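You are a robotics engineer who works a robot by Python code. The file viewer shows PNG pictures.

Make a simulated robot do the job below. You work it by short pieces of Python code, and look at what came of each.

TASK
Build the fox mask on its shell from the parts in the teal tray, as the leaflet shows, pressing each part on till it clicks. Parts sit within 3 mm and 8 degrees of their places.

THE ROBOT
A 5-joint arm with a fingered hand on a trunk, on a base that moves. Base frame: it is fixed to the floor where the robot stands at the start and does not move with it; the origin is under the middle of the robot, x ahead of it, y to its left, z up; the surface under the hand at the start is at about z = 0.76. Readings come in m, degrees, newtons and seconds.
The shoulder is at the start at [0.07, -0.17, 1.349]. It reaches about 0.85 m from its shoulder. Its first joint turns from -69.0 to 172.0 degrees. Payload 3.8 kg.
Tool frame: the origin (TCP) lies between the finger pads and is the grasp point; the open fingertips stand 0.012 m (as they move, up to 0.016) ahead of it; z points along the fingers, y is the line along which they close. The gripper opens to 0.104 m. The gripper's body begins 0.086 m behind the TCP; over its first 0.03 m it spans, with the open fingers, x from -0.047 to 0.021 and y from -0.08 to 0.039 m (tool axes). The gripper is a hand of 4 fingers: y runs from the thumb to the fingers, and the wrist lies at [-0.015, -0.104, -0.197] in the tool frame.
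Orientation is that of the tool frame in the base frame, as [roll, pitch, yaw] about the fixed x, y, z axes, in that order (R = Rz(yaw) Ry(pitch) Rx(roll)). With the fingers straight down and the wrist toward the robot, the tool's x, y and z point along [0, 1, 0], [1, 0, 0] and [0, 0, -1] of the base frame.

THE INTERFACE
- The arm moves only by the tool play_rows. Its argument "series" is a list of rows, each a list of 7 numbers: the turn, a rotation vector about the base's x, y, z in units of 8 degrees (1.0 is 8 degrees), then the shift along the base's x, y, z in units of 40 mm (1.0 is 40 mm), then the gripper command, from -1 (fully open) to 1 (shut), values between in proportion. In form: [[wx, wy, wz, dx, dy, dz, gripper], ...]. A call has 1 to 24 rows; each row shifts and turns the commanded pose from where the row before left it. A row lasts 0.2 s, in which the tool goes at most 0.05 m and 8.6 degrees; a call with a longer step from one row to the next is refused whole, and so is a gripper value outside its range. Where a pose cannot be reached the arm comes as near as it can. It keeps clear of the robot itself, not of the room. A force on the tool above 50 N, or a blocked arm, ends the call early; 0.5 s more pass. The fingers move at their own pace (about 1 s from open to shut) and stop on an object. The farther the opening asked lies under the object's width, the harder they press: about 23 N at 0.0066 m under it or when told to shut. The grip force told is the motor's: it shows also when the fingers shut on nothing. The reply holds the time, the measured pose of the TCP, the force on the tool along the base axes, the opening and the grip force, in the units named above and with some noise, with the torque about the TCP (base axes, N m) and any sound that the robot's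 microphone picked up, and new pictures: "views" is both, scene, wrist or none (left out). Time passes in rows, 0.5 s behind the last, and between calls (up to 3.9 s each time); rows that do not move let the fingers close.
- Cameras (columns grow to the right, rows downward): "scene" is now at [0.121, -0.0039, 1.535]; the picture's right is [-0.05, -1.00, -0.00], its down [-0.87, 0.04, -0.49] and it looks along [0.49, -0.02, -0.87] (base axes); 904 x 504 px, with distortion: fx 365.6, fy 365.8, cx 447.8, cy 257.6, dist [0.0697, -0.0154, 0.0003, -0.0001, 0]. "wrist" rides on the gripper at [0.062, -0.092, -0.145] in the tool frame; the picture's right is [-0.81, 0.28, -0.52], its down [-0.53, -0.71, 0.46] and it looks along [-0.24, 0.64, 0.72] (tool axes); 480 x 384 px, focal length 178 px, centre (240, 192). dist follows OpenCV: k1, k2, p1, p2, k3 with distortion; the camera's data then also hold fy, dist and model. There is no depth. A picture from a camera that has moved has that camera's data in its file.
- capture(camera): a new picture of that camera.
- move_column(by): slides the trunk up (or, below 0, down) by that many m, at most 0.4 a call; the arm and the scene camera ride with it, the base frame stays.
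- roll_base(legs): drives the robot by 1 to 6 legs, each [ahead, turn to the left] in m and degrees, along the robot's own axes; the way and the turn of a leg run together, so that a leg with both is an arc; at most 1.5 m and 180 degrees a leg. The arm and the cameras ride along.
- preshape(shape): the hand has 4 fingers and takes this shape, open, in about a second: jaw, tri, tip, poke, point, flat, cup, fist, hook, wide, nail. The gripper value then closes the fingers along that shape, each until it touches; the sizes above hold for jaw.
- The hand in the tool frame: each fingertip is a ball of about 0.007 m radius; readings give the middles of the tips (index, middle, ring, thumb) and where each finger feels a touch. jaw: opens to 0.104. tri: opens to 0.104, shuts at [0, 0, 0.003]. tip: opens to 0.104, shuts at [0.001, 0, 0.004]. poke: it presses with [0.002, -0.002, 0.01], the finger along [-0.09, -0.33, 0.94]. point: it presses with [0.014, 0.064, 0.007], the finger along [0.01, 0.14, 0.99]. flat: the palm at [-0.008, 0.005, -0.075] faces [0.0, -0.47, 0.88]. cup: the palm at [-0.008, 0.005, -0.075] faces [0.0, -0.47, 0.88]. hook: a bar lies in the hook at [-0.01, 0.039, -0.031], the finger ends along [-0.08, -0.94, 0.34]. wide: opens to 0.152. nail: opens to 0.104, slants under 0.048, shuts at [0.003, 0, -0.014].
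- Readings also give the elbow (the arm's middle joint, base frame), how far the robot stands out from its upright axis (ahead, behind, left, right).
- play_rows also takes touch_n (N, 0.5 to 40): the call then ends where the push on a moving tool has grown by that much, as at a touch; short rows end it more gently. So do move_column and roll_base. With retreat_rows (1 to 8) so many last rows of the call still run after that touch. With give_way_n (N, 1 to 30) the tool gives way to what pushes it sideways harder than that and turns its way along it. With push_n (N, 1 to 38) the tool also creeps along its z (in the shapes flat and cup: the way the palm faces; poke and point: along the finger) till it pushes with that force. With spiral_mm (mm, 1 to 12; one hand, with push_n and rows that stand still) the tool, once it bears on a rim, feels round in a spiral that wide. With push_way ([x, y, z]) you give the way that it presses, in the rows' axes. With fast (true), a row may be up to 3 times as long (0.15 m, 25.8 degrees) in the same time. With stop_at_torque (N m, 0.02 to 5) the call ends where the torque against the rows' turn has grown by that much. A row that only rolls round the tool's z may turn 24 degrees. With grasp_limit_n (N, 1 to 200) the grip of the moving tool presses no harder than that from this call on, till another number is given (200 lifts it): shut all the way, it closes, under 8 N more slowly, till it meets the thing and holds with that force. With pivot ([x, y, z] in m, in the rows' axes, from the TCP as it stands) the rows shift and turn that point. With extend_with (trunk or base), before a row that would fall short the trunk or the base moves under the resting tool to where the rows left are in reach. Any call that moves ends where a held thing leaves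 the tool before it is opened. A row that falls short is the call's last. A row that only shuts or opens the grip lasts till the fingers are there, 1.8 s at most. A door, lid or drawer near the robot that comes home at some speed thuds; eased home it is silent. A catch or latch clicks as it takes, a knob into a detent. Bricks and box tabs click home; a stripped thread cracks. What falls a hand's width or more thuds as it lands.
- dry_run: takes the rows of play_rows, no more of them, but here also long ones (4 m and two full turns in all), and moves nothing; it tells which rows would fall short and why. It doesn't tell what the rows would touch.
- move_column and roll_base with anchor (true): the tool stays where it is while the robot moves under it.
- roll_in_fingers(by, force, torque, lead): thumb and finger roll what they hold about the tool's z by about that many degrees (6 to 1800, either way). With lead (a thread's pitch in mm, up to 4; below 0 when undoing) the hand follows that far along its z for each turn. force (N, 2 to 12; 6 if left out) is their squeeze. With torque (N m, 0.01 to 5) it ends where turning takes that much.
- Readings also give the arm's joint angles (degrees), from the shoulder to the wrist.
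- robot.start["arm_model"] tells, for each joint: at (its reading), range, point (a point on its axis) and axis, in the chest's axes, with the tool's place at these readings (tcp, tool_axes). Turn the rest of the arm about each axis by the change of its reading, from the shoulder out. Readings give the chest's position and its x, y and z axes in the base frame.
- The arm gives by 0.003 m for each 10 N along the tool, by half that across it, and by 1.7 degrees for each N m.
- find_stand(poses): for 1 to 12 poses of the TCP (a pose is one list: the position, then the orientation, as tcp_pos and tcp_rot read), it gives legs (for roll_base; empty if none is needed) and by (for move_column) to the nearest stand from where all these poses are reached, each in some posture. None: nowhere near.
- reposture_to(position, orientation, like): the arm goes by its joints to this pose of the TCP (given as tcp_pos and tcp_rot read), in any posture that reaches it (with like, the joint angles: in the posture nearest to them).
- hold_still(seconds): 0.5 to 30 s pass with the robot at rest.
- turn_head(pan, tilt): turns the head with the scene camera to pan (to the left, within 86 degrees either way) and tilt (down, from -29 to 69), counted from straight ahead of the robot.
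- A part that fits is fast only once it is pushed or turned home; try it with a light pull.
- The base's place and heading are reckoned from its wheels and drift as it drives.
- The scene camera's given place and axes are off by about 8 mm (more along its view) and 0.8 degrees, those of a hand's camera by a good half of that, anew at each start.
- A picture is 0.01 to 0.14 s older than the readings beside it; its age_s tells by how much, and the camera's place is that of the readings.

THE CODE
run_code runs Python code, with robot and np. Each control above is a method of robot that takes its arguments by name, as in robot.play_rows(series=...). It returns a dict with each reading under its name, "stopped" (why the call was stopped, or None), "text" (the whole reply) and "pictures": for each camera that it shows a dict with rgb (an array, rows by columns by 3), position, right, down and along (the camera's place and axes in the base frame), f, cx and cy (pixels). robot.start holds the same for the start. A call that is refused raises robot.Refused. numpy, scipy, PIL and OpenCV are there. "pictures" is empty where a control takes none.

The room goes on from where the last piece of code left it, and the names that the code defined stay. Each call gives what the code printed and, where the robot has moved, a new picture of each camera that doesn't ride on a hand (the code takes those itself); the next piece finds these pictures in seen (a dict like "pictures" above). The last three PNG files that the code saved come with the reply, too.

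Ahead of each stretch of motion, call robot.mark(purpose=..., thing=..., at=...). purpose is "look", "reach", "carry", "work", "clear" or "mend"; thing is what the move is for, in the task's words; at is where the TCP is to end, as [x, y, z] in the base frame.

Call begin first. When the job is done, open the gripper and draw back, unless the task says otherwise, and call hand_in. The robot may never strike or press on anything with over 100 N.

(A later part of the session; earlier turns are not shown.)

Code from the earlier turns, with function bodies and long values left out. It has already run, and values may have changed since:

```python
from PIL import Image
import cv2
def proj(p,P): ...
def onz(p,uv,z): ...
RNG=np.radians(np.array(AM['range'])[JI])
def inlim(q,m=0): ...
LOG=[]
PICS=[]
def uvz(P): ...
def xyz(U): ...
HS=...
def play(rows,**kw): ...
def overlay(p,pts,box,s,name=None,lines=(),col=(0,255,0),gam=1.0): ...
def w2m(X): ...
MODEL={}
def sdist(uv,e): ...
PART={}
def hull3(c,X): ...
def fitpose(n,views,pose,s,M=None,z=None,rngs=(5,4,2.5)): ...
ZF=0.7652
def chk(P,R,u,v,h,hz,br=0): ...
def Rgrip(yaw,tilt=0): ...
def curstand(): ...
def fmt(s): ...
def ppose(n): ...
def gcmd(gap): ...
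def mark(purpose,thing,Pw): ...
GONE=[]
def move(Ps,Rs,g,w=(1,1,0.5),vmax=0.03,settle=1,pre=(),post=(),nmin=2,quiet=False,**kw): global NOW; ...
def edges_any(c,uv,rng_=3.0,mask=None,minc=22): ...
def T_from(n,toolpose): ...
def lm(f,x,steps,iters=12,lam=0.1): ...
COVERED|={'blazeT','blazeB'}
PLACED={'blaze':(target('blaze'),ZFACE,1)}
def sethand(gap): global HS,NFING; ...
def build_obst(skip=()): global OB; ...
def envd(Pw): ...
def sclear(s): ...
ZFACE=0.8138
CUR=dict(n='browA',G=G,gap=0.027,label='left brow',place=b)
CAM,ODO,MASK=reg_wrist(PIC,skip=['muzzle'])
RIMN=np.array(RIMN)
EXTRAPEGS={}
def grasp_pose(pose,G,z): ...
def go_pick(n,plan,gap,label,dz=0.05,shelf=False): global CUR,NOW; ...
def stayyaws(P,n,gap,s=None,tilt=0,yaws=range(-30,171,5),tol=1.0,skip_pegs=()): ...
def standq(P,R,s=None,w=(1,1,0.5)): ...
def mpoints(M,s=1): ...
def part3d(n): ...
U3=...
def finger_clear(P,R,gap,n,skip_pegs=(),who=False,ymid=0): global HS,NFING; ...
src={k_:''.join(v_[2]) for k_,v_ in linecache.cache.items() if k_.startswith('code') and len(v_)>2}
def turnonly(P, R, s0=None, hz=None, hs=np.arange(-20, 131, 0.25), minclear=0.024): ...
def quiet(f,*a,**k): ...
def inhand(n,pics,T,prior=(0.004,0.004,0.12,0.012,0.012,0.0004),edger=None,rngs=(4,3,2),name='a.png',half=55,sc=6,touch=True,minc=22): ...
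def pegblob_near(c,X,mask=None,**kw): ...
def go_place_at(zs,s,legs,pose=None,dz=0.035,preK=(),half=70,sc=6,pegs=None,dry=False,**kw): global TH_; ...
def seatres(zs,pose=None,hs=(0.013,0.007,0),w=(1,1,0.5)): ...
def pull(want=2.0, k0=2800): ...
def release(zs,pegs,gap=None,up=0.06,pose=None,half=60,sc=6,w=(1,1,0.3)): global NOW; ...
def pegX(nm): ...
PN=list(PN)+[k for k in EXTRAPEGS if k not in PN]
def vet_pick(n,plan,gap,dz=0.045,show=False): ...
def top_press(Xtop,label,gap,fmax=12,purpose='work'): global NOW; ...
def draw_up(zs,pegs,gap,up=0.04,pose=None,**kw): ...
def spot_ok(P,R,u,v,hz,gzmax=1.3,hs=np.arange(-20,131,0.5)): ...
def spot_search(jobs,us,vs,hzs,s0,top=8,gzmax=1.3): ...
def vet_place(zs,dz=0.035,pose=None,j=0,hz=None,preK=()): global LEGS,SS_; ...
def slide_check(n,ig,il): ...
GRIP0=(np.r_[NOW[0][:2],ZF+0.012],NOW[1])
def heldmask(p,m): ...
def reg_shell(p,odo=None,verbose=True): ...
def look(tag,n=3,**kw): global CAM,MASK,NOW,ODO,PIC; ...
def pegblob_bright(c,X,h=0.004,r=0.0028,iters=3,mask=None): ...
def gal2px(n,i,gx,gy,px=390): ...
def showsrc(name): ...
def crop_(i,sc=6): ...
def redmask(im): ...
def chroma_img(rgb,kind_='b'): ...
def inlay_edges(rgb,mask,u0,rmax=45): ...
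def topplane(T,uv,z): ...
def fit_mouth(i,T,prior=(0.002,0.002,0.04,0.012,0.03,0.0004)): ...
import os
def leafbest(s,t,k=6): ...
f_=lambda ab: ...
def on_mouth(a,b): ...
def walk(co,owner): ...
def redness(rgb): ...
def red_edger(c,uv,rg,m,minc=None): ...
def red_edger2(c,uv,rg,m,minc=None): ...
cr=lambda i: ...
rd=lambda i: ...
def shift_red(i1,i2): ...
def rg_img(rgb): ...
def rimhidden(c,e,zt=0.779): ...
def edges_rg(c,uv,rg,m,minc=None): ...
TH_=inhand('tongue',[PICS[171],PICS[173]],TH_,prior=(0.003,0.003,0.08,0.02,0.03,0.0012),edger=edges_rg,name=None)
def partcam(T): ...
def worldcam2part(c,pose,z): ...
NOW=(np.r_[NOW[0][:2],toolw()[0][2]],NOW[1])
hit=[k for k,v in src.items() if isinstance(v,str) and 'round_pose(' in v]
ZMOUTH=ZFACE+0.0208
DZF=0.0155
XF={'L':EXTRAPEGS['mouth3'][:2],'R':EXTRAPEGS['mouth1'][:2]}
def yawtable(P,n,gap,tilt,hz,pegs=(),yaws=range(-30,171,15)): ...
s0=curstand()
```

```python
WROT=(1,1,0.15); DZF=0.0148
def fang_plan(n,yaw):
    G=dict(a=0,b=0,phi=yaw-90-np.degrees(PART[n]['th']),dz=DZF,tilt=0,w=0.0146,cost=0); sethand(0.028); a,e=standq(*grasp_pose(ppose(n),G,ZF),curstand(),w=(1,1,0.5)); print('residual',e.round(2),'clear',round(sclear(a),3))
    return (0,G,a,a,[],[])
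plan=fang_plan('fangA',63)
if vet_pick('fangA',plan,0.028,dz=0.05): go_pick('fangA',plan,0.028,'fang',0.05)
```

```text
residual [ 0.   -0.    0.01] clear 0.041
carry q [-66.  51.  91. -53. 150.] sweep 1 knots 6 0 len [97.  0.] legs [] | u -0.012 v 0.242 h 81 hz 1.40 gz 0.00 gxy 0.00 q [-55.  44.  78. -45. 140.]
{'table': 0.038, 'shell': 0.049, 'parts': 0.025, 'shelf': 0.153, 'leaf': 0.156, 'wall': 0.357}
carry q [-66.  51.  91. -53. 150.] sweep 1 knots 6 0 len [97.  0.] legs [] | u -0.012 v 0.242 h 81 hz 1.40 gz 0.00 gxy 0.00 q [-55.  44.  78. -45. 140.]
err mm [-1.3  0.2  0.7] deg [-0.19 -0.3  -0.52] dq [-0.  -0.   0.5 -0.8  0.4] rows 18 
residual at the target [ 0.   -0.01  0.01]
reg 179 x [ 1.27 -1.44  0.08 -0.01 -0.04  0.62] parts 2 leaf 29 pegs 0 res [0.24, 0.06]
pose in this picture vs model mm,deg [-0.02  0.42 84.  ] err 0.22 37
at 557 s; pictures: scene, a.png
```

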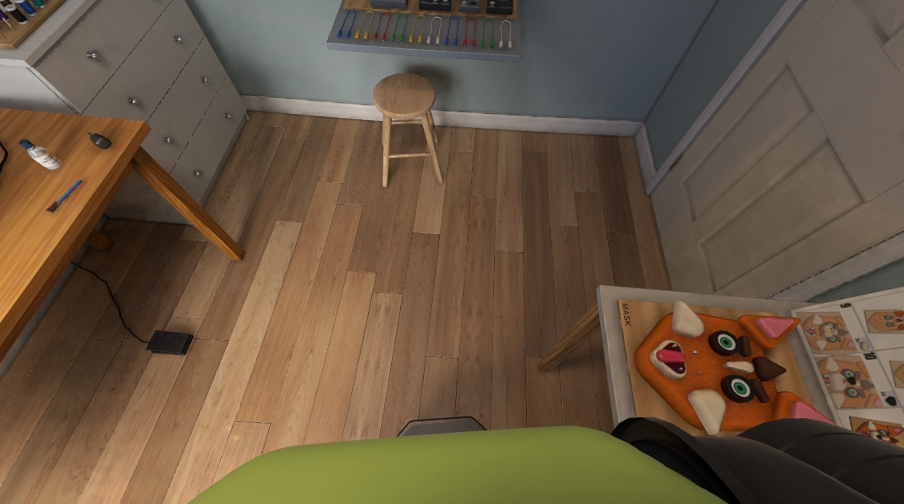

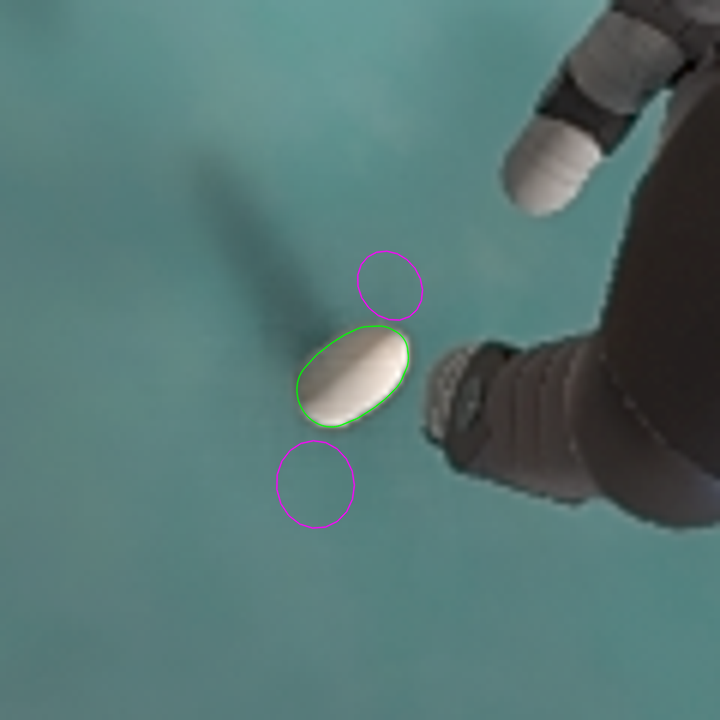

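```python
def fang_down(n):
    x_,e_,E_=fitpose(n,[PIC['id']],ppose(n),PART[n]['s'],rngs=(4,2.5)); PART[n].update(x=x_[0],y=x_[1])
    G=CUR['G']; P,R=grasp_pose(ppose(n),G,ZF); mark('reach',CUR['label'],P)
    r=move([P+[0,0,min(0.034,NOW[0][2]-P[2]-0.005)],P],[R,R],gcmd(CUR['gap']),vmax=0.008,settle=1,touch_n=3); assert not r['stopped']
    look(n+'_around',4,skip=[n]); T=inhand(n,[PIC],T_from(n,NOW),prior=(0.003,0.003,0.01,0.002,0.002,0.0005),half=40,sc=9,touch=False)
    print('fang in tool mm',(T[1]*1e3).round(1),'predicted',(T_from(n,NOW)[1]*1e3).round(1),'tips',[r['fingertips'][j] for j in(0,3)],'tool over floor',((NOW[0][2]-ZF)*1e3).round(1),round((r['tcp_pos'][2]-ZF)*1e3,1)); return T
TA_=fang_down('fangA')
```

```text
move res [-0.    0.01 -0.26] reading-plan mm [-1.2  0.4 -2.1] F [0.4, 1.3, 0.8] gap 0.0279 0.1 |  {"joints allow a turn about the tool's z of": [0.0, 0.0]}
reg 180 x [-0.05 -0.2  -0.05 -0.01 -0.03  0.36] parts 0 leaf 15 pegs 0 res [0.04]
inhand d [-0.16  0.77  0.01 -0.01  0.02  0.53] sd [0.24 0.33 0.57 0.11 0.11 0.46] n [59] res [0.27] touch None pegs 0
fang in tool mm [ 1.1 -0.2 13.4] predicted [ 0.9 -0.9 14. ] tips [[-0.0004, 0.0212, 0.004], [-0.0002, -0.0225, 0.0034]] tool over floor 14.0 12.7
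at 560 s; pictures: scene, a.png
```

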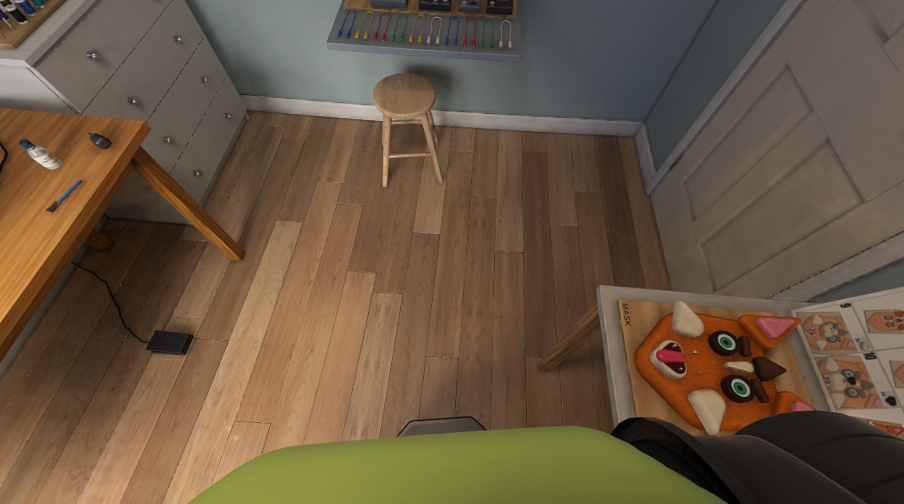

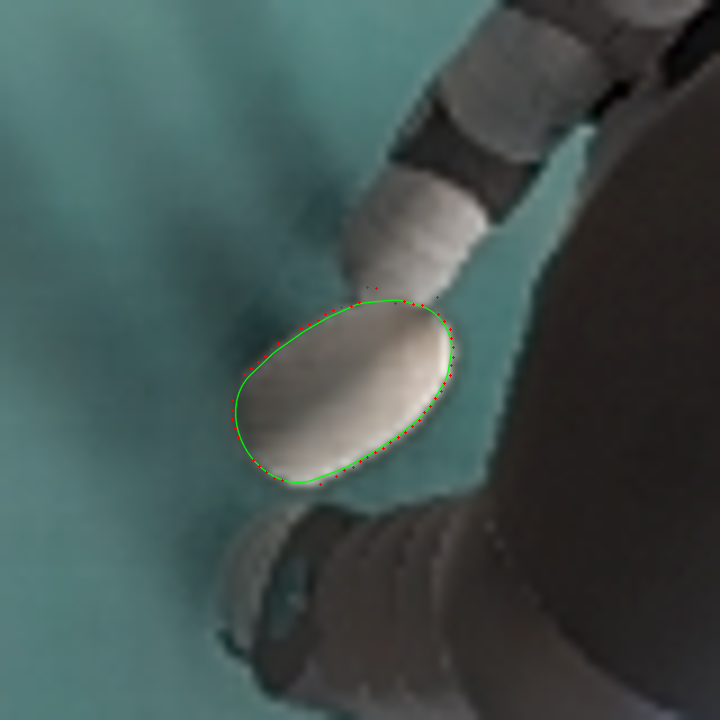

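```python
def fang_grip(n,T,k,force=10,lift=0.045):
    global TH_,GRIP0
    r=play([[0]*6+[1.0]]*2,grasp_limit_n=force); print('grip',r['finger_gap'],r['gripper_force'],r['ft_force'],r.get('touch'),[r['fingertips'][j] for j in(0,3)],r['stopped'] or '')
    look(n+'_grip',skip=[n]); p1=PIC; p1['moved']=(n,); GRIP0=NOW; gap0=r['finger_gap']; assert r.get('touch') and r['touch'][0] and r['touch'][3]
    GONE.append(n); mark('carry',CUR['label'],np.r_[XF[k],ZMOUTH+DZF])
    r=move([NOW[0]+[0,0,lift]],[NOW[1]],1.0,vmax=0.016,settle=0,w=(1,1,0.1)); look(n+'_lift',5)
    T1=inhand(n,[p1],T,prior=(0.003,0.003,0.01,0.03,0.03,0.0005),half=40,sc=9,name='b.png'); TH_=inhand(n,[PIC],T1,prior=(0.002,0.002,0.01,0.03,0.06,0.0005),half=40,sc=9)
    for T_ in(T1,TH_): print('fang in tool mm',(T_[1]*1e3).round(1),'axis',T_[0][:,2].round(3))
    assert not r['stopped'] and r['finger_gap']>gap0-0.004,'lost the part'
fang_grip('fangA',TA_,'L')
```

```text
grip 0.0118 4.1 [0.0, 0.4, -0.9] [[0.0027, 0.006, 0.0032], None, None, [0.0008, -0.0088, 0.003]] [[0.0011, 0.0113, 0.0039], [-0.0007, -0.0139, 0.0032]] 
reg 181 x [ 0.04  0.03 -0.01 -0.01 -0.03  0.39] parts 0 leaf 15 pegs 0 res [0.07]
move res [-0.43 -0.94  1.64] reading-plan mm [ -0.5   0.9 -19.3] F [-1.2, 0.2, 0.3] gap 0.0 0.8 | stopped in row 5: the held thing left the tool; the commanded pose is now the measured one {"joints allow a turn about the tool's z of": [0.0, 0.0], 'stopped in row 5': 'the held thing left the tool; the commanded pose is now the measured one'}
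reg 182 x [-0.06  0.96 -0.16  0.02 -0.01  0.04] parts 0 leaf 21 pegs 0 res [0.08]
inhand d [-0.66 -1.52  0.    0.91  0.86 -0.13] sd [0.23 0.38 0.57 1.21 0.77 0.44] n [38] res [0.1] touch [ 0.4 -0.2] pegs 0
inhand d [-2.    0.44 -0.01  0.03 -0.95 -0.04] sd [0.61 0.59 0.57 1.64 2.6  0.49] n [25] res [0.48] touch None pegs 0
fang in tool mm [ 1.9 -1.5 13.6] axis [-0.017 -0.019 -1.   ]
fang in tool mm [ 3.7 -1.1 13.6] axis [-0.   -0.02 -1.  ]
Traceback (most recent call last):
  File "code282", line 10, in <module>
    fang_grip('fangA',TA_,'L')
    ~~~~~~~~~^^^^^^^^^^^^^^^^^
  File "code282", line 9, in fang_grip
    assert not r['stopped'] and r['finger_gap']>gap0-0.004,'lost the part'
           ^^^^^^^^^^^^^^^^^^^^^^^^^^^^^^^^^^^^^^^^^^^^^^^
AssertionError: lost the part
at 563 s; pictures: scene, b.png, a.png
```

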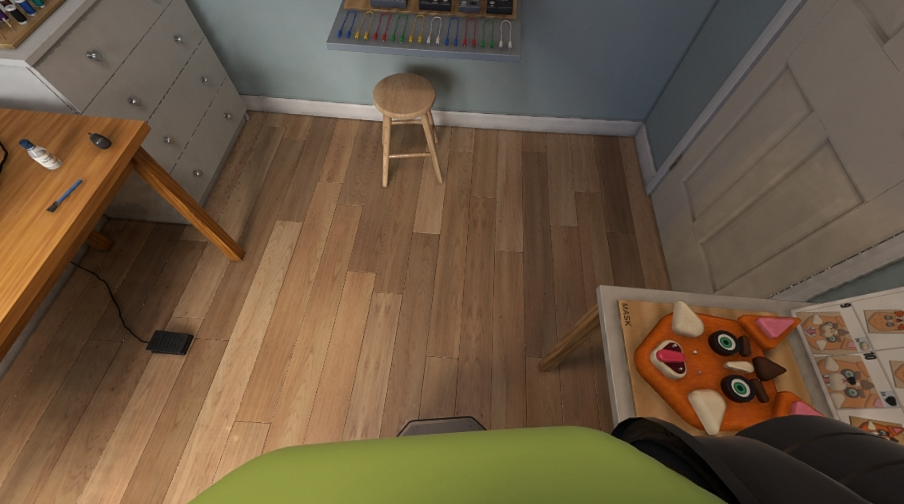

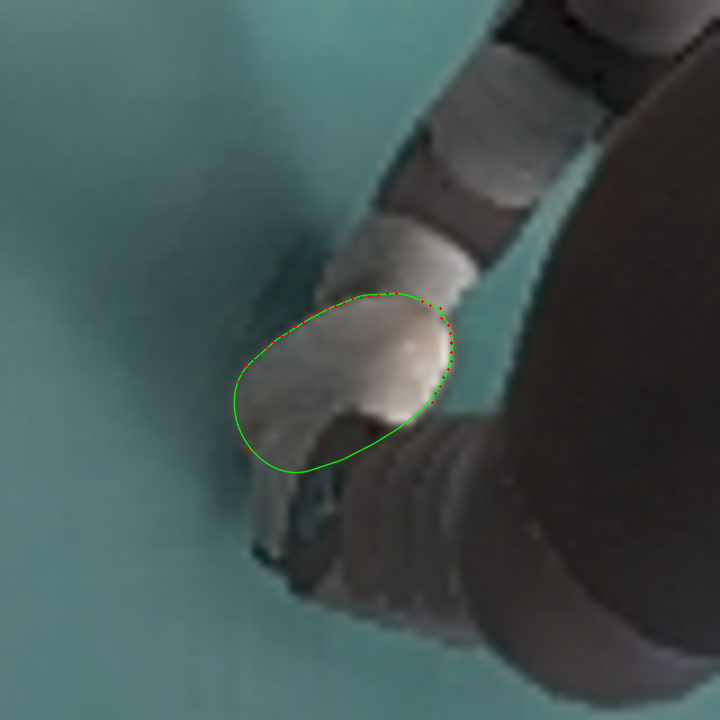

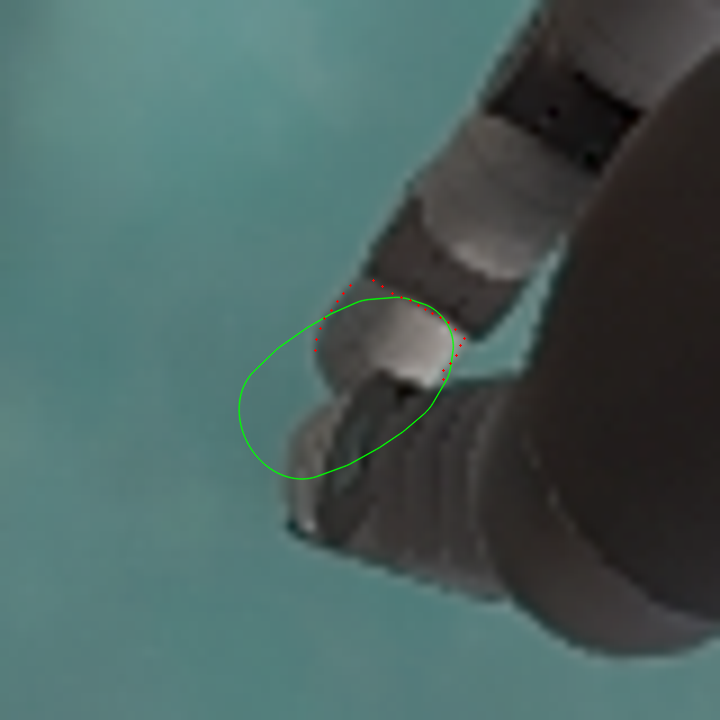

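```python
print(LOG[-1]['text']); print(LOG[-2]['text'])
Image.fromarray(cv2.resize((255*(PIC['rgb']/255.)**0.7).astype(np.uint8),None,fx=3,fy=3,interpolation=cv2.INTER_CUBIC)).save('a.png')
```

```text
time_s: 563.1
tcp_pos: [0.624, 0.1007, 0.805]
tcp_rot: [-179.9, 0.0, 64.6]
ft_force: [-1.2, 0.2, 0.3]
torque: [-0.03, -0.02, 0.02]
finger_gap: 0.0
gripper_force: 0.8
shape: tip
fingertips: [[0.0021, 0.0061, 0.0052], [-0.0094, -0.0035, -0.0484], [-0.0253, -0.0066, -0.0562], [0.0002, -0.0091, 0.0028]]
joint angles: [-62.0, 48.2, 0.0, 85.7, 0.0, -46.7, 144.3]
elbow: [0.4668, 0.0381, 1.2691]
joints allow a turn about the tool's z of: [0.0, 0.0]
trunk travel left (down, up): [-0.852, 0.088]
robot x, y, heading: [0.0722, 0.2257, 80.1]
stands out: [0.272, 0.272, 0.309, 0.609]
chest position: [0.0718, 0.2255, 1.4]
chest axes: [[0.1719, 0.9851, 0.0003], [-0.9851, 0.1719, 0.0003], [0.0002, -0.0003, 1.0]]
head pan, tilt: [-2.8, 60.7]
stopped in row 5: the held thing left the tool; the commanded pose is now the measured one
time_s: 561.8
tcp_pos: [0.6224, 0.1007, 0.778]
tcp_rot: [-179.9, 0.2, 62.8]
ft_force: [0.0, 0.4, -0.9]
mean force: [0.16, -0.13, 0.08]
torque: [0.0, 0.0, 0.04]
finger_gap: 0.0118
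gripper_force: 4.1
shape: tip
fingertips: [[0.0011, 0.0113, 0.0039], [-0.0092, -0.0026, -0.0542], [-0.0254, -0.007, -0.0617], [-0.0007, -0.0139, 0.0032]]
touch: [[0.0027, 0.006, 0.0032], -, -, [0.0008, -0.0088, 0.003]]
joint angles: [-55.4, 43.5, 0.0, 78.9, 0.0, -45.1, 139.2]
elbow: [0.4509, 0.0411, 1.2361]
joints allow a turn about the tool's z of: [0.0, 0.0]
trunk travel left (down, up): [-0.852, 0.088]
robot x, y, heading: [0.0722, 0.2257, 80.1]
stands out: [0.272, 0.272, 0.309, 0.608]
chest position: [0.0719, 0.2257, 1.4]
chest axes: [[0.1719, 0.9851, 0.0001], [-0.9851, 0.1719, 0.0003], [0.0003, -0.0001, 1.0]]
head pan, tilt: [-2.8, 60.7]
at 563 s; pictures: a.png
```

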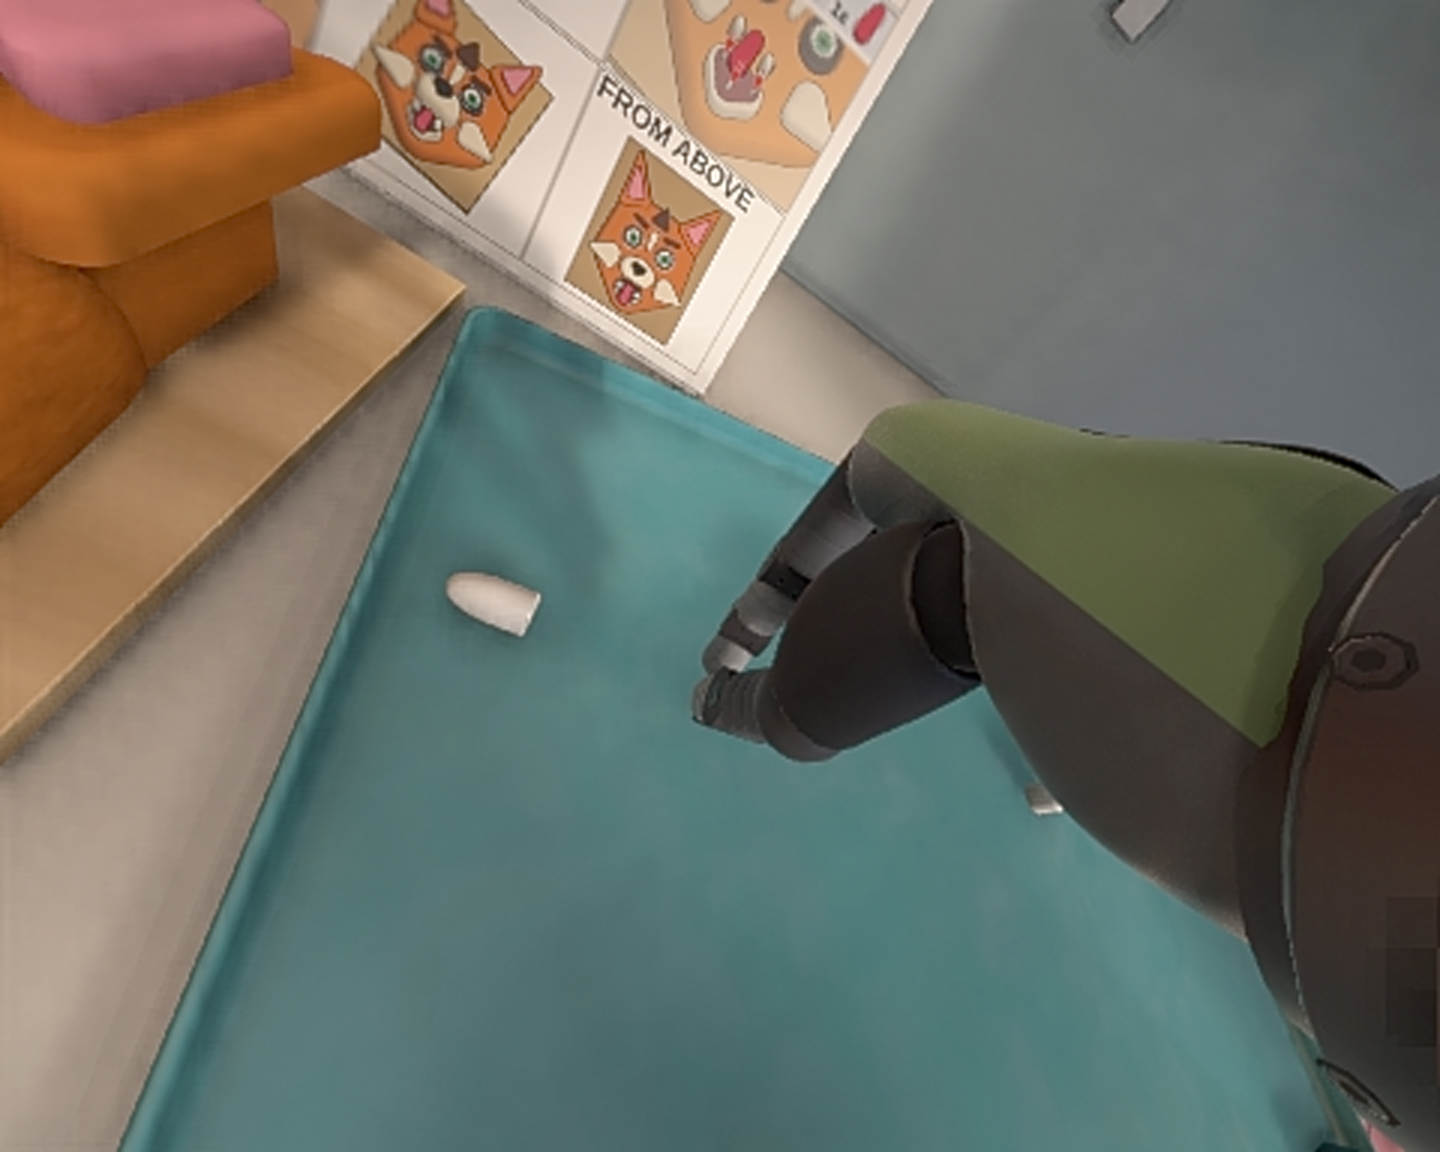

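```python
GONE.remove('fangA'); i_prev=PIC['id']; look('fangA_lying',8,skip=['fangA']); PIC['moved']=('fangA',); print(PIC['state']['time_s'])
uu=np.array([165,200]); bx=(uu[0]-35,uu[1]-30,uu[0]+35,uu[1]+30)
Image.fromarray(np.hstack([overlay(dict(CAM,rgb=PICS[i]['rgb']),[],bx,11,gam=0.8) for i in(i_prev,PIC['id'])])).save('a.png')
print(uvz(onz(CAM,np.array([[150,196],[178,204.]]),ZF+0.007))); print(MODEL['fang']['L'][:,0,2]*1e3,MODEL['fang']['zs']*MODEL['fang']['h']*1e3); showsrc('part3d'); showsrc('ppts'); showsrc('build_obst'); showsrc('setheld'); showsrc('_reg0')
```

```text
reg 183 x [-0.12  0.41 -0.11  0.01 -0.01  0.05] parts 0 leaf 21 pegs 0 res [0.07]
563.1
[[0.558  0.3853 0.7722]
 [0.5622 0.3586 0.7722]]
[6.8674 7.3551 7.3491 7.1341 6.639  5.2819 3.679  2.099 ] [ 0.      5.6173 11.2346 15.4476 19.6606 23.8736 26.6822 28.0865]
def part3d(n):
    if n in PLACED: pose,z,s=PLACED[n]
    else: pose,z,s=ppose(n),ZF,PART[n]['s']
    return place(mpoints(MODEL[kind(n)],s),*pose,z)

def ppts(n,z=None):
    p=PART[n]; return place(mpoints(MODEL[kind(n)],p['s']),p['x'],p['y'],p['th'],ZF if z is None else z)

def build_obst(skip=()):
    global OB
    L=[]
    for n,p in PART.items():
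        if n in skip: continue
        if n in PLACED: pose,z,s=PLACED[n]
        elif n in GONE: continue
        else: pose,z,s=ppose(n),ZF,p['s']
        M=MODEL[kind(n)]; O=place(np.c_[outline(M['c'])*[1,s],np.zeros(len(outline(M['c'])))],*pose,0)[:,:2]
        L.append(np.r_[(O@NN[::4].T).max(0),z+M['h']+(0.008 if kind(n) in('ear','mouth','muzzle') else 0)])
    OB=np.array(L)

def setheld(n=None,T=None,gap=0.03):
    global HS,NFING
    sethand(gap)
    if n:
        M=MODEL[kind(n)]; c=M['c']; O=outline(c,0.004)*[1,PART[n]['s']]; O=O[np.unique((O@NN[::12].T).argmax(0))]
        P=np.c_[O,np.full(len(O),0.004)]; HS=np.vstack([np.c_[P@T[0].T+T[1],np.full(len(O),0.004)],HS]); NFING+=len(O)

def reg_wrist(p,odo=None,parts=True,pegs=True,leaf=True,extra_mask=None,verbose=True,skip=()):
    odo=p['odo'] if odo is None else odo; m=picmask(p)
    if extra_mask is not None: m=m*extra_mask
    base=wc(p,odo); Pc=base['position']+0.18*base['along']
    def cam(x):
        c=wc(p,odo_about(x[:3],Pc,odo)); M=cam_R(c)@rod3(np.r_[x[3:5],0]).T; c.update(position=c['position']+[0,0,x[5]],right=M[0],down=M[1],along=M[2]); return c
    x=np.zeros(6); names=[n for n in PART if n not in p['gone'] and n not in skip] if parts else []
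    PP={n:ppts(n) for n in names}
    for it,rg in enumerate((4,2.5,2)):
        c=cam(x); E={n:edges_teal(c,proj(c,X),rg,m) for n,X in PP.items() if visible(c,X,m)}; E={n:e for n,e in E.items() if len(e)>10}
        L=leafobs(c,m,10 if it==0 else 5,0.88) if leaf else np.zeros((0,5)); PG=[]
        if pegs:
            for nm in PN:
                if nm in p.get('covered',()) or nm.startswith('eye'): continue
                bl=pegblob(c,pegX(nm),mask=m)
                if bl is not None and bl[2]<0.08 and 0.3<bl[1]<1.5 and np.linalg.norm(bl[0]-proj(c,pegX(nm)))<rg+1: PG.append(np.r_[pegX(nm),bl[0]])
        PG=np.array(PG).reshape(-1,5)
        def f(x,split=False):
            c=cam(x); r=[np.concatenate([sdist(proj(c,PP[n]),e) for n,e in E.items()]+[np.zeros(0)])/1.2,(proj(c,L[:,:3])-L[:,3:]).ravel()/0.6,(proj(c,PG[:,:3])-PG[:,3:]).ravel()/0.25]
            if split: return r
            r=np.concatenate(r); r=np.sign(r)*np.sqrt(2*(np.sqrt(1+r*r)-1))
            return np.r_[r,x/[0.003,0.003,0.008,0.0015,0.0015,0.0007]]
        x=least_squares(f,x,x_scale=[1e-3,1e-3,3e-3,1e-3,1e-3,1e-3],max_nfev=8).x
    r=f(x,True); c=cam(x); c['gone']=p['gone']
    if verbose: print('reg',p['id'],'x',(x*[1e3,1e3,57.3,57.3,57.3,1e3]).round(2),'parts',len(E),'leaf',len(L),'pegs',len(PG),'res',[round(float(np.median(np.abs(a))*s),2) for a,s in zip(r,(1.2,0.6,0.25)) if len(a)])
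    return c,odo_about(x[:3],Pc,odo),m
at 563 s; pictures: a.png
```

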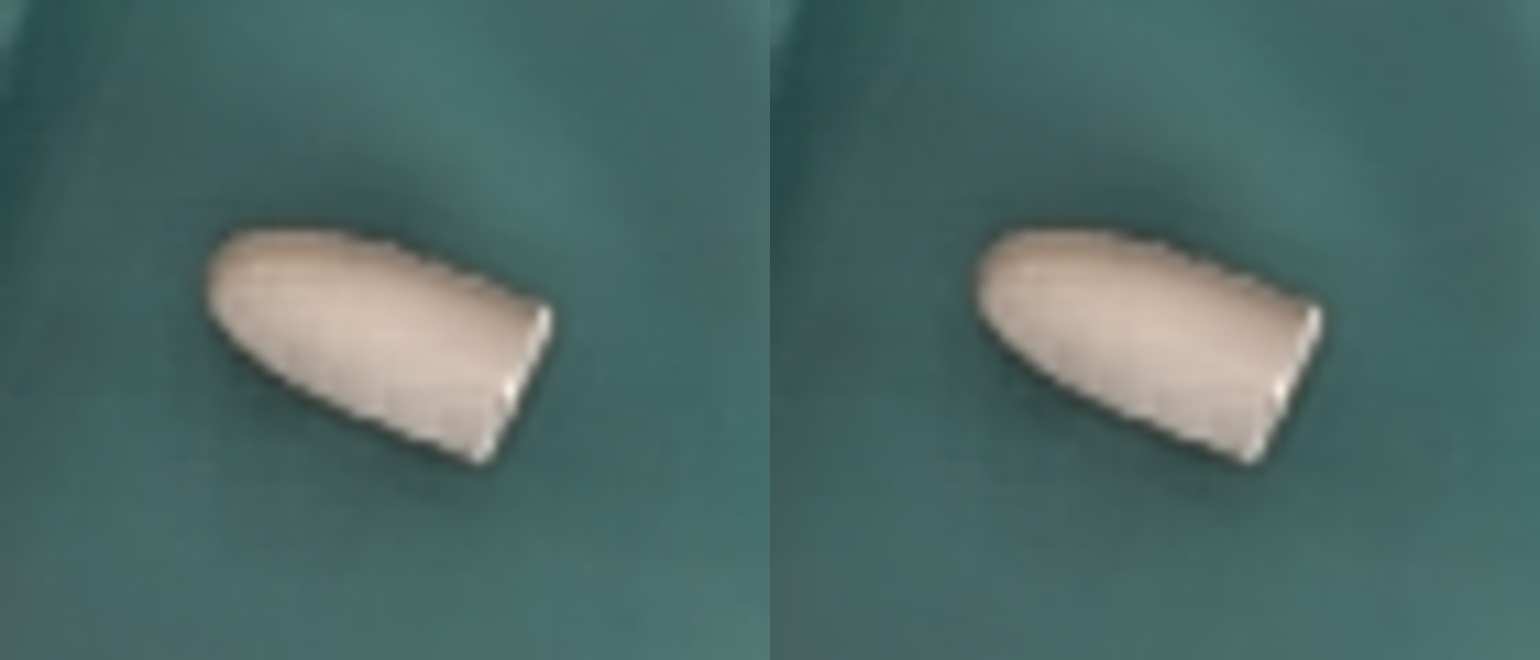

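```python
FP=mpoints(MODEL['fang']); HP=0.0105
def lying_T(x):  # x: pinch point xy, heading of the tip, tip-down pitch
    A=np.array([np.cos(x[2])*np.cos(x[3]),np.sin(x[2])*np.cos(x[3]),-np.sin(x[3])]); Y=np.array([-np.sin(x[2]),np.cos(x[2]),0]); R=np.c_[np.cross(Y,A),Y,A]; X=(FP-[0,0,HP])@R.T
    return R,np.r_[x[:2],ZF-X[:,2].min()]-R@[0,0,HP]
def lying_pts(x): R,t=lying_T(x); return FP@R.T+t
def fit_lying(x0,cams,name='a.png'):
    x=np.array(x0,float)
    for rg in(4,3,2):
        E=[edges_any(c,proj(c,lying_pts(x)),rg,m,25) for c,m in cams]
        x,r,sd=lm(lambda x:np.r_[np.concatenate([np.tanh(sdist(proj(c,lying_pts(x)),e)/0.8)*2 for (c,m),e in zip(cams,E)]),(x[3]-0.02)/0.02],x,[1e-4,1e-4,0.003,0.003])
    c=cams[-1][0]; uu=proj(c,lying_pts(x)).mean(0).astype(int); bx=(uu[0]-30,uu[1]-30,uu[0]+30,uu[1]+30); im=overlay(c,[],bx,12,lines=[hull3(c,lying_pts(x))],gam=0.8)
    for a in E[-1]: cv2.circle(im,tuple(np.round((a-bx[:2]+.5)*12-.5).astype(int).tolist()),2,(255,0,0),-1)
    Image.fromarray(im).save(name); print('uvz',uvz(np.r_[x[:2],0]).round(4),'heading %.1f pitch %.1f'%tuple(np.degrees(x[2:])),'sd',(sd*[1e3,1e3,57.3,57.3]).round(2),'axis height %.1f'%(((lying_T(x)[1]+lying_T(x)[0]@[0,0,HP])[2]-ZF)*1e3)); return x
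XL=fit_lying(np.r_[xyz(np.array([0.561,0.367,0]))[:2],np.radians(80),0.02],[(CAM,MASK)]); CAML=(CAM,MASK)
showsrc('armclear'); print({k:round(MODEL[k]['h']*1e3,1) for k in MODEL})
for f in ['chk','stands_for','baseplan','planpair','scost','umax']: showsrc(f)
```

```text
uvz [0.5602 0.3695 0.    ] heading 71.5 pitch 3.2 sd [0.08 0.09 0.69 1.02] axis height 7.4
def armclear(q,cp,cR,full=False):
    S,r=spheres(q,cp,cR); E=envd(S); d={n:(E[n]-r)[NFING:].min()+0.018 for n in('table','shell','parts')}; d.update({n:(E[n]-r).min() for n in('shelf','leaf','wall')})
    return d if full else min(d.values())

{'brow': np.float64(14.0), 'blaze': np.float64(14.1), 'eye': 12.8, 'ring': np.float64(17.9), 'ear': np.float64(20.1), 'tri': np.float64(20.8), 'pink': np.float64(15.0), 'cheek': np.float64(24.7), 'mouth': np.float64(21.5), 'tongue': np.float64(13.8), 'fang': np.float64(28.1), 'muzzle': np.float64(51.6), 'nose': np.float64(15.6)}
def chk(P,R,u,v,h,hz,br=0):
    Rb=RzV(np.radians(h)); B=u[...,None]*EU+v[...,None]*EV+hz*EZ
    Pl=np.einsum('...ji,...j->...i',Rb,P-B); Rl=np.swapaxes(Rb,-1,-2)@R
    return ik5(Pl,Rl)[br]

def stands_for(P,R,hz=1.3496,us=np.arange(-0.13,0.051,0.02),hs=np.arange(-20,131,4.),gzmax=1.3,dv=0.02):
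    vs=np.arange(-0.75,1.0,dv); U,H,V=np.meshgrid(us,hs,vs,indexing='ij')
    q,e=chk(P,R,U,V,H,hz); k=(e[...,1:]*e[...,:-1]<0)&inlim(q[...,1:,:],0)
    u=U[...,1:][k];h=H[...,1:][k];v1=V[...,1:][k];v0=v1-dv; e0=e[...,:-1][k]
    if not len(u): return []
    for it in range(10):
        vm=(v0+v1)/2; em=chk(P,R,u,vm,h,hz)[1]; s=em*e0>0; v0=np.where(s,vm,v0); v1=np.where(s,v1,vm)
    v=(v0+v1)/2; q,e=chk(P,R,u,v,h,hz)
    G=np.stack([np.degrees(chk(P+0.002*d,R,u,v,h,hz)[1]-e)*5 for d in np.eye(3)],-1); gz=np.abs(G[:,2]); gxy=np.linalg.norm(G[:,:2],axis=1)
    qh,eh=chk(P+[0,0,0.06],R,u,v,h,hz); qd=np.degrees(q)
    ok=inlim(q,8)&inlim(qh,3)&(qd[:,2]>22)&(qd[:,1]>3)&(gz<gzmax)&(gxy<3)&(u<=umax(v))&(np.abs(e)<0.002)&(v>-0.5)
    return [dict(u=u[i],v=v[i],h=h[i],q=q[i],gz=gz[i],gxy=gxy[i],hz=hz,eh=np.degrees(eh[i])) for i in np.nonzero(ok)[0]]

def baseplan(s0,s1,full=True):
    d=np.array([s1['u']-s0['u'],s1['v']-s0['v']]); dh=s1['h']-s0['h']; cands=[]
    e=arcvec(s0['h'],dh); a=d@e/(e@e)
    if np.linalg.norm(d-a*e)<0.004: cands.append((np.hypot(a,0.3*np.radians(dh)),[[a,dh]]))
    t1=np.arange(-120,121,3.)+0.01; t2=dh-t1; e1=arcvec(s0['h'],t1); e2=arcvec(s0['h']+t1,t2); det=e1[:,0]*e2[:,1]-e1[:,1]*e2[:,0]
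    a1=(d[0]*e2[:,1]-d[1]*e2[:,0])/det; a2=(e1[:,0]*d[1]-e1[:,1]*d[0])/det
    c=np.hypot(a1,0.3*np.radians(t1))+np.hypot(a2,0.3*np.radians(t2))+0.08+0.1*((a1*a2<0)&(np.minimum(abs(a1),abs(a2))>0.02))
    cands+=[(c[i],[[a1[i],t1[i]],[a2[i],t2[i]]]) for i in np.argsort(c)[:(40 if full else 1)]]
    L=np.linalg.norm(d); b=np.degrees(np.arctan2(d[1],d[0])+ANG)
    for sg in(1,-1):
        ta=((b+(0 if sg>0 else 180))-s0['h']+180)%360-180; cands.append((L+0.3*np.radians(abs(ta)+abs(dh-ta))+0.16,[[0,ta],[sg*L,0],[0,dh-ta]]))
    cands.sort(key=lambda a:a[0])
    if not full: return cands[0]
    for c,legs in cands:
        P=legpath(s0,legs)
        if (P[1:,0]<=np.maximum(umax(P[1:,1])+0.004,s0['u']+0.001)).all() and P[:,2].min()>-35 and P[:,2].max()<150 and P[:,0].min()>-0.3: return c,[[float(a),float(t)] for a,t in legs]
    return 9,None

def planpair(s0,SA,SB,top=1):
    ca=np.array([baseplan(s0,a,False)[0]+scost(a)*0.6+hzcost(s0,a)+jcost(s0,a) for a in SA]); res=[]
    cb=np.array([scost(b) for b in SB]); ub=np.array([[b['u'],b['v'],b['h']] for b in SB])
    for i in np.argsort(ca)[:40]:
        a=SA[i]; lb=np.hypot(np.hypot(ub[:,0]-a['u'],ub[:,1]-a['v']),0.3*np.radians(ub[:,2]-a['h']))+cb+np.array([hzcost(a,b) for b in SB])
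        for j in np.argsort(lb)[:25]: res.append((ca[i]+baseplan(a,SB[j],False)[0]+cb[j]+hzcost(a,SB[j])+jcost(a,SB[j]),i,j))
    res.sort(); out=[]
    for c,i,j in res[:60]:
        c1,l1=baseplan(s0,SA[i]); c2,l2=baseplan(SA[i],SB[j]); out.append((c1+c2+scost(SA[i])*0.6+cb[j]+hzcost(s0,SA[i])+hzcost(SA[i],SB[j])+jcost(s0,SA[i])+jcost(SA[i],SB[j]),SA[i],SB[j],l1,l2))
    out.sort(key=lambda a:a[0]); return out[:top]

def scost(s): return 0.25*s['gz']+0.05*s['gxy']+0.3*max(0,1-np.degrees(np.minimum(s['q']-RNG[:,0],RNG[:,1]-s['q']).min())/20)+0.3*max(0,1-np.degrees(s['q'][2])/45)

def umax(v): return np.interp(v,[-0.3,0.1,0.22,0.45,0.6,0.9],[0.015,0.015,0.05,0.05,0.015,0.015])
at 563 s; pictures: a.png
```

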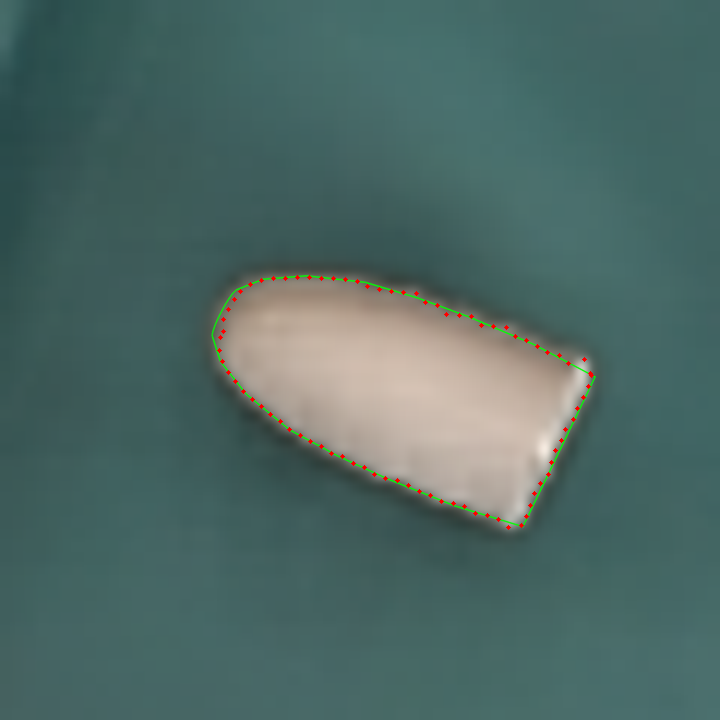

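```python
showsrc('envd'); showsrc('spheres')
def hand_clear(P,R,gap,skip=('fangA',),skip_pegs=()):
    sethand(gap); S=HS[:,:3]@R.T+P; r=HS[:,3]; D={}
    for m in PART:
        if m in skip or (m in GONE and m not in PLACED): continue
        D[m]=(S@U3.T-(part3d(m)@U3.T).max(0)).max(1)-r
    E=envd(S); D['shell']=E['shell']-r; D['floor']=S[:,2]-ZF-r
    rim=np.abs((S[:,:2]@RIMN[:,:2].T-RIMN[:,2]).max(1)); D['rim']=np.hypot(np.maximum(rim-0.003,0),np.maximum(S[:,2]-0.78,0))-r
    for k in PN:
        if k not in COVERED and k not in skip_pegs: X=pegX(k); D[k]=np.hypot(np.maximum(np.linalg.norm(S[:,:2]-X[:2],axis=1)-0.003,0),np.maximum(S[:,2]-X[2]-0.004,0))-r
    out=[]
    for sl in(slice(0,6),slice(6,None)):
        DD={k:v for k,v in D.items() if not(sl.start==0 and k=='floor')}; k=min(DD,key=lambda k:DD[k][sl].min()); out.append('%.1f %s#%d'%(DD[k][sl].min()*1e3,k,DD[k][sl].argmin()+sl.start))
    return ' / '.join(out)
BALL=np.array([0.001,-0.0012,0.0035])
def lying_grasp(x,t1,dyaw=0):
    R=Rgrip(np.degrees(x[2])+dyaw,t1); Rp,tp=lying_T(x); return tp+Rp@[0,0,HP]-R@BALL,R
s0=curstand()
for t1 in(-15,-25,-30,-35,-40,-45):
    P,R=lying_grasp(XL,t1); print('pick',t1,hand_clear(P,R,0.026),'|',' '.join('hz%.2f h%.0f g%.1f q%s'%(hz,s['h'],s['gz'],np.degrees(s['q']).round().astype(int).tolist()) for hz in(1.30,1.40) for s in quiet(turnonly,P,R,s0,hz)))
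for t2 in(50,60,70):
    for k,yaws in(('L',(50,60,70,80)),('R',(60,70,80,90))):
        for yaw in yaws:
            R=Rgrip(yaw,t2); P=np.r_[XF[k],ZMOUTH+HP]-R@BALL; print('place',t2,k,yaw,hand_clear(P,R,0.02,skip_pegs=('mouth3',) if k=='L' else('mouth1',)),'|',' '.join('hz%.2f h%.0f g%.1f q%s'%(hz,s['h'],s['gz'],np.degrees(s['q']).round().astype(int).tolist()) for hz in(1.30,1.40) for s in quiet(turnonly,P,R,s0,hz)))
```

```text
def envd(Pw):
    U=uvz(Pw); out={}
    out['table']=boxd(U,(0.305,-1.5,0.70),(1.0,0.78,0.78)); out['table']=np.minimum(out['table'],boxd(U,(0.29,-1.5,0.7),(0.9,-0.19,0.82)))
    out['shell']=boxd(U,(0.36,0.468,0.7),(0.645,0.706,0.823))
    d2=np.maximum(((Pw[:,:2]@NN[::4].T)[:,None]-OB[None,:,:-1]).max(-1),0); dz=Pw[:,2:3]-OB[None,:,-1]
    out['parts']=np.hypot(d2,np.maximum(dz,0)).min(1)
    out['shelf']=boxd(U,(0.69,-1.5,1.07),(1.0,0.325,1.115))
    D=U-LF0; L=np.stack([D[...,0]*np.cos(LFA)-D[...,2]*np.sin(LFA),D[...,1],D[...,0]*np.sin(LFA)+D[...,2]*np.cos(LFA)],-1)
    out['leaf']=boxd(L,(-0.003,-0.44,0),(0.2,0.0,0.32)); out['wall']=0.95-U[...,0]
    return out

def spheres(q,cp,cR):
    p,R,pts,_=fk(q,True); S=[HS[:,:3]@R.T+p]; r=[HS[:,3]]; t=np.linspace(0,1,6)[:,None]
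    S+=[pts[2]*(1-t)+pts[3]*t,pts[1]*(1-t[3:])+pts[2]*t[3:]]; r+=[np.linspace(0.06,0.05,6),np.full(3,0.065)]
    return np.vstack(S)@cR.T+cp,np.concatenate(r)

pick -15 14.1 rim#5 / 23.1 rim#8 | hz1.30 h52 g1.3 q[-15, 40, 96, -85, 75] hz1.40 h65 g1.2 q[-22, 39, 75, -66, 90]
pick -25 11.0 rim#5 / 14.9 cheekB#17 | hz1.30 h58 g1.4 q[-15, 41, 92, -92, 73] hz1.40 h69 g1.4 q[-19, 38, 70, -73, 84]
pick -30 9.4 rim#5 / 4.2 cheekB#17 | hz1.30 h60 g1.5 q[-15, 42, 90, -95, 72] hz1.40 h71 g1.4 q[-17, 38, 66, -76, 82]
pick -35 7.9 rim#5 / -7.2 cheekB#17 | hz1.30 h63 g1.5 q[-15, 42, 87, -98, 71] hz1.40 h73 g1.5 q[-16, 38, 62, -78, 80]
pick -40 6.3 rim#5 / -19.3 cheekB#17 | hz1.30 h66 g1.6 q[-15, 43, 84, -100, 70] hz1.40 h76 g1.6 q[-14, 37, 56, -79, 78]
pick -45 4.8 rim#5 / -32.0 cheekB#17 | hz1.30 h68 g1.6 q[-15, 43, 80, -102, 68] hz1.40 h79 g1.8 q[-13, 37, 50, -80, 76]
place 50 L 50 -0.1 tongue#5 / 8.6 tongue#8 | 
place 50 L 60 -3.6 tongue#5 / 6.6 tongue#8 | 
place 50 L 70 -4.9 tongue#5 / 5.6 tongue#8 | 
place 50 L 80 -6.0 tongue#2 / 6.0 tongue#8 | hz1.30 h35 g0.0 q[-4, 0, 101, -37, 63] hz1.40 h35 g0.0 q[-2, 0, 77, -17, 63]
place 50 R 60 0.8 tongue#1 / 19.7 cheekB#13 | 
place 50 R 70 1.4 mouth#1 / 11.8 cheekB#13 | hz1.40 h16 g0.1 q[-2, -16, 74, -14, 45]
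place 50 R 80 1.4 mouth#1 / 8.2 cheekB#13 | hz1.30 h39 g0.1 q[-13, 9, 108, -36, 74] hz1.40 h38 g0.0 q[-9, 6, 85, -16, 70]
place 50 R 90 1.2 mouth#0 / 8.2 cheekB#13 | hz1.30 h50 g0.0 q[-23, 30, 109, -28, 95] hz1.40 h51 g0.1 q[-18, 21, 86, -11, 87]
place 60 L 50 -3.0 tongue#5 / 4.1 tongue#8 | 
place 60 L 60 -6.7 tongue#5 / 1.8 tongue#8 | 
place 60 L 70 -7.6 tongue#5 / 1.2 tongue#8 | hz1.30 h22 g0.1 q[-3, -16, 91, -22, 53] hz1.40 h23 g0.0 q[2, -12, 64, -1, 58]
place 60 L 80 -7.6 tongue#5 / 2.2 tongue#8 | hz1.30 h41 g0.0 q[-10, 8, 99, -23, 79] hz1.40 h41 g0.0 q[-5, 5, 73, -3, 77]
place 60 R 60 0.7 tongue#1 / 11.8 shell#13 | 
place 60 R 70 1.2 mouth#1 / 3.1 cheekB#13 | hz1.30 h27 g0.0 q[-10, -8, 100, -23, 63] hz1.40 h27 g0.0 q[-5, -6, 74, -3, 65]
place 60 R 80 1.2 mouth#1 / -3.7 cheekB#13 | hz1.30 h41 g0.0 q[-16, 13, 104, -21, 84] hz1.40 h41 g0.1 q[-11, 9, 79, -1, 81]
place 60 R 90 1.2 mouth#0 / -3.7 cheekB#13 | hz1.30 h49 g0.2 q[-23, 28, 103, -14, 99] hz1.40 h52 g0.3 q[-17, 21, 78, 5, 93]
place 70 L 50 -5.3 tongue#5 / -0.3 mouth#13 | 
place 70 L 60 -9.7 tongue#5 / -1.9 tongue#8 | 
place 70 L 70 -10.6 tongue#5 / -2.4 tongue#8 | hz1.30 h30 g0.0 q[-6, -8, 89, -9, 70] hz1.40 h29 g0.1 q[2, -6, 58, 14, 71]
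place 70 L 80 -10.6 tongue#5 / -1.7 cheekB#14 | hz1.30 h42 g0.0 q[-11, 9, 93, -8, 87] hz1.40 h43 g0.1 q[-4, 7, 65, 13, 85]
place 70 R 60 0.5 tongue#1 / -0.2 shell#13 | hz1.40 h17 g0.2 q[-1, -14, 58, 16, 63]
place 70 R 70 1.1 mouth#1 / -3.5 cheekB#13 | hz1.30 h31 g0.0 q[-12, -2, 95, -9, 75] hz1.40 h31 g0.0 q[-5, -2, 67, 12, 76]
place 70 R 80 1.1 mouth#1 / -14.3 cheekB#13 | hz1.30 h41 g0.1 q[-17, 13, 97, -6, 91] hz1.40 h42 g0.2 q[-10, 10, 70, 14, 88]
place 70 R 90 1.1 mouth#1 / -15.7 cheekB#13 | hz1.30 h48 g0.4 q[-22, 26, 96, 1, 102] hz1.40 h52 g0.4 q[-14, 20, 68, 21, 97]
at 563 s; pictures: none, as the robot has not moved
```

```python
HP=0.012; XL=fit_lying(XL,[CAML],name='c.png'); os.remove('c.png')
def family(Pb,s,tilt,yaws=np.arange(-60,221,2.)):
    out=[]; prev=None
    for yaw in yaws:
        R=Rgrip(yaw,tilt); q,e=chk(Pb-R@BALL,R,np.array(s['u']),np.array(s['v']),np.array(s['h']),s['hz'])
        if prev is not None and e*prev[1]<0 and abs(e)<0.1:
            y=prev[0]+(yaw-prev[0])*prev[1]/(prev[1]-e); R=Rgrip(y,tilt); q,e2=chk(Pb-R@BALL,R,np.array(s['u']),np.array(s['v']),np.array(s['h']),s['hz'])
            if inlim(q,4) and q[2]>0.3: out.append((float(y),q,Pb-R@BALL,R))
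        prev=(yaw,e)
    return out
for hz in(1.40,1.34):
    P,R=lying_grasp(XL,-27); sA=quiet(turnonly,P,R,s0,hz)[0]; print(fmt(sA),hand_clear(P,R,0.026))
    for u_,v_ in[(0.56,0.36),(0.56,0.30),(0.50,0.30),(0.62,0.30),(0.50,0.2),(0.62,0.36)]:
        Pb=xyz(np.array([u_,v_,ZF+HP])); print('  ',u_,v_,' | '.join('t%d: '%t+', '.join('y%.0f q%s'%(y,np.degrees(q).round().astype(int).tolist()) for y,q,_,_ in family(Pb,sA,t)) for t in(0,30,55)))
```

```text
uvz [0.5602 0.371  0.    ] heading 71.5 pitch 3.3 sd [0.07 0.09 0.74 1.11] axis height 7.3
u -0.011 v 0.244 h 70 hz 1.40 gz 1.39 gxy 0.00 q [-18.  38.  68. -74.  83.] 9.0 rim#5 / 10.7 cheekB#17
   0.56 0.36 t0: y71 q[-39, 45, 80, -49, 115], y138 q[-44, 49, 62, 11, 65] | t30: y111 q[-33, 43, 37, 37, 96] | t55: 
   0.56 0.3 t0: y64 q[-46, 45, 81, -48, 125], y146 q[-46, 47, 54, 26, 57] | t30: y111 q[-32, 40, 24, 49, 94] | t55: 
   0.5 0.3 t0: y52 q[-45, 40, 90, -64, 131], y158 q[-52, 46, 65, 24, 48] | t30: y123 q[-41, 40, 41, 46, 86] | t55: y-54 q[1, 26, 39, -99, -142]
   0.62 0.3 t0: y76 q[-43, 48, 67, -30, 116], y128 q[-40, 48, 44, 21, 71] | t30:  | t55: 
   0.5 0.2 t0: y45 q[-56, 40, 88, -57, 143], y161 q[-54, 42, 50, 42, 40] | t30: y-8 q[-45, 32, 84, -77, -167] | t55: y-44 q[-22, 26, 59, -95, -140]
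   0.62 0.36 t0: y92 q[-38, 49, 64, -22, 100], y114 q[-38, 49, 56, -1, 83] | t30: y96 q[-24, 43, 23, 36, 104] | t55: 
u -0.011 v 0.244 h 63 hz 1.34 gz 1.44 gxy 0.00 q [-17.  41.  83. -86.  77.] 9.0 rim#5 / 10.7 cheekB#17
   0.56 0.36 t0: y88 q[-46, 56, 94, -45, 108], y145 q[-51, 62, 77, 8, 67] | t30: y118 q[-43, 54, 59, 29, 99] | t55: y103 q[-25, 43, 28, 59, 111]
   0.56 0.3 t0: y74 q[-54, 58, 96, -50, 124], y159 q[-55, 61, 68, 26, 56] | t30: y121 q[-45, 52, 50, 41, 95] | t55: 
   0.5 0.3 t0: y62 q[-50, 49, 105, -68, 126], y171 q[-60, 62, 78, 24, 46] | t30: y132 q[-51, 53, 62, 39, 87] | t55: y112 q[-34, 41, 31, 67, 105]
   0.62 0.3 t0: y85 q[-53, 61, 83, -32, 118], y140 q[-49, 60, 61, 21, 70] | t30: y108 q[-38, 52, 40, 40, 103] | t55: 
   0.5 0.2 t0:  | t30: y132 q[-53, 48, 46, 56, 82] | t55: y-46 q[-25, 30, 79, -110, -143]
   0.62 0.36 t0:  | t30: y11 q[-25, 44, 82, -77, 164], y105 q[-37, 53, 51, 26, 107] | t55:
at 563 s; pictures: none, as the robot has not moved
```

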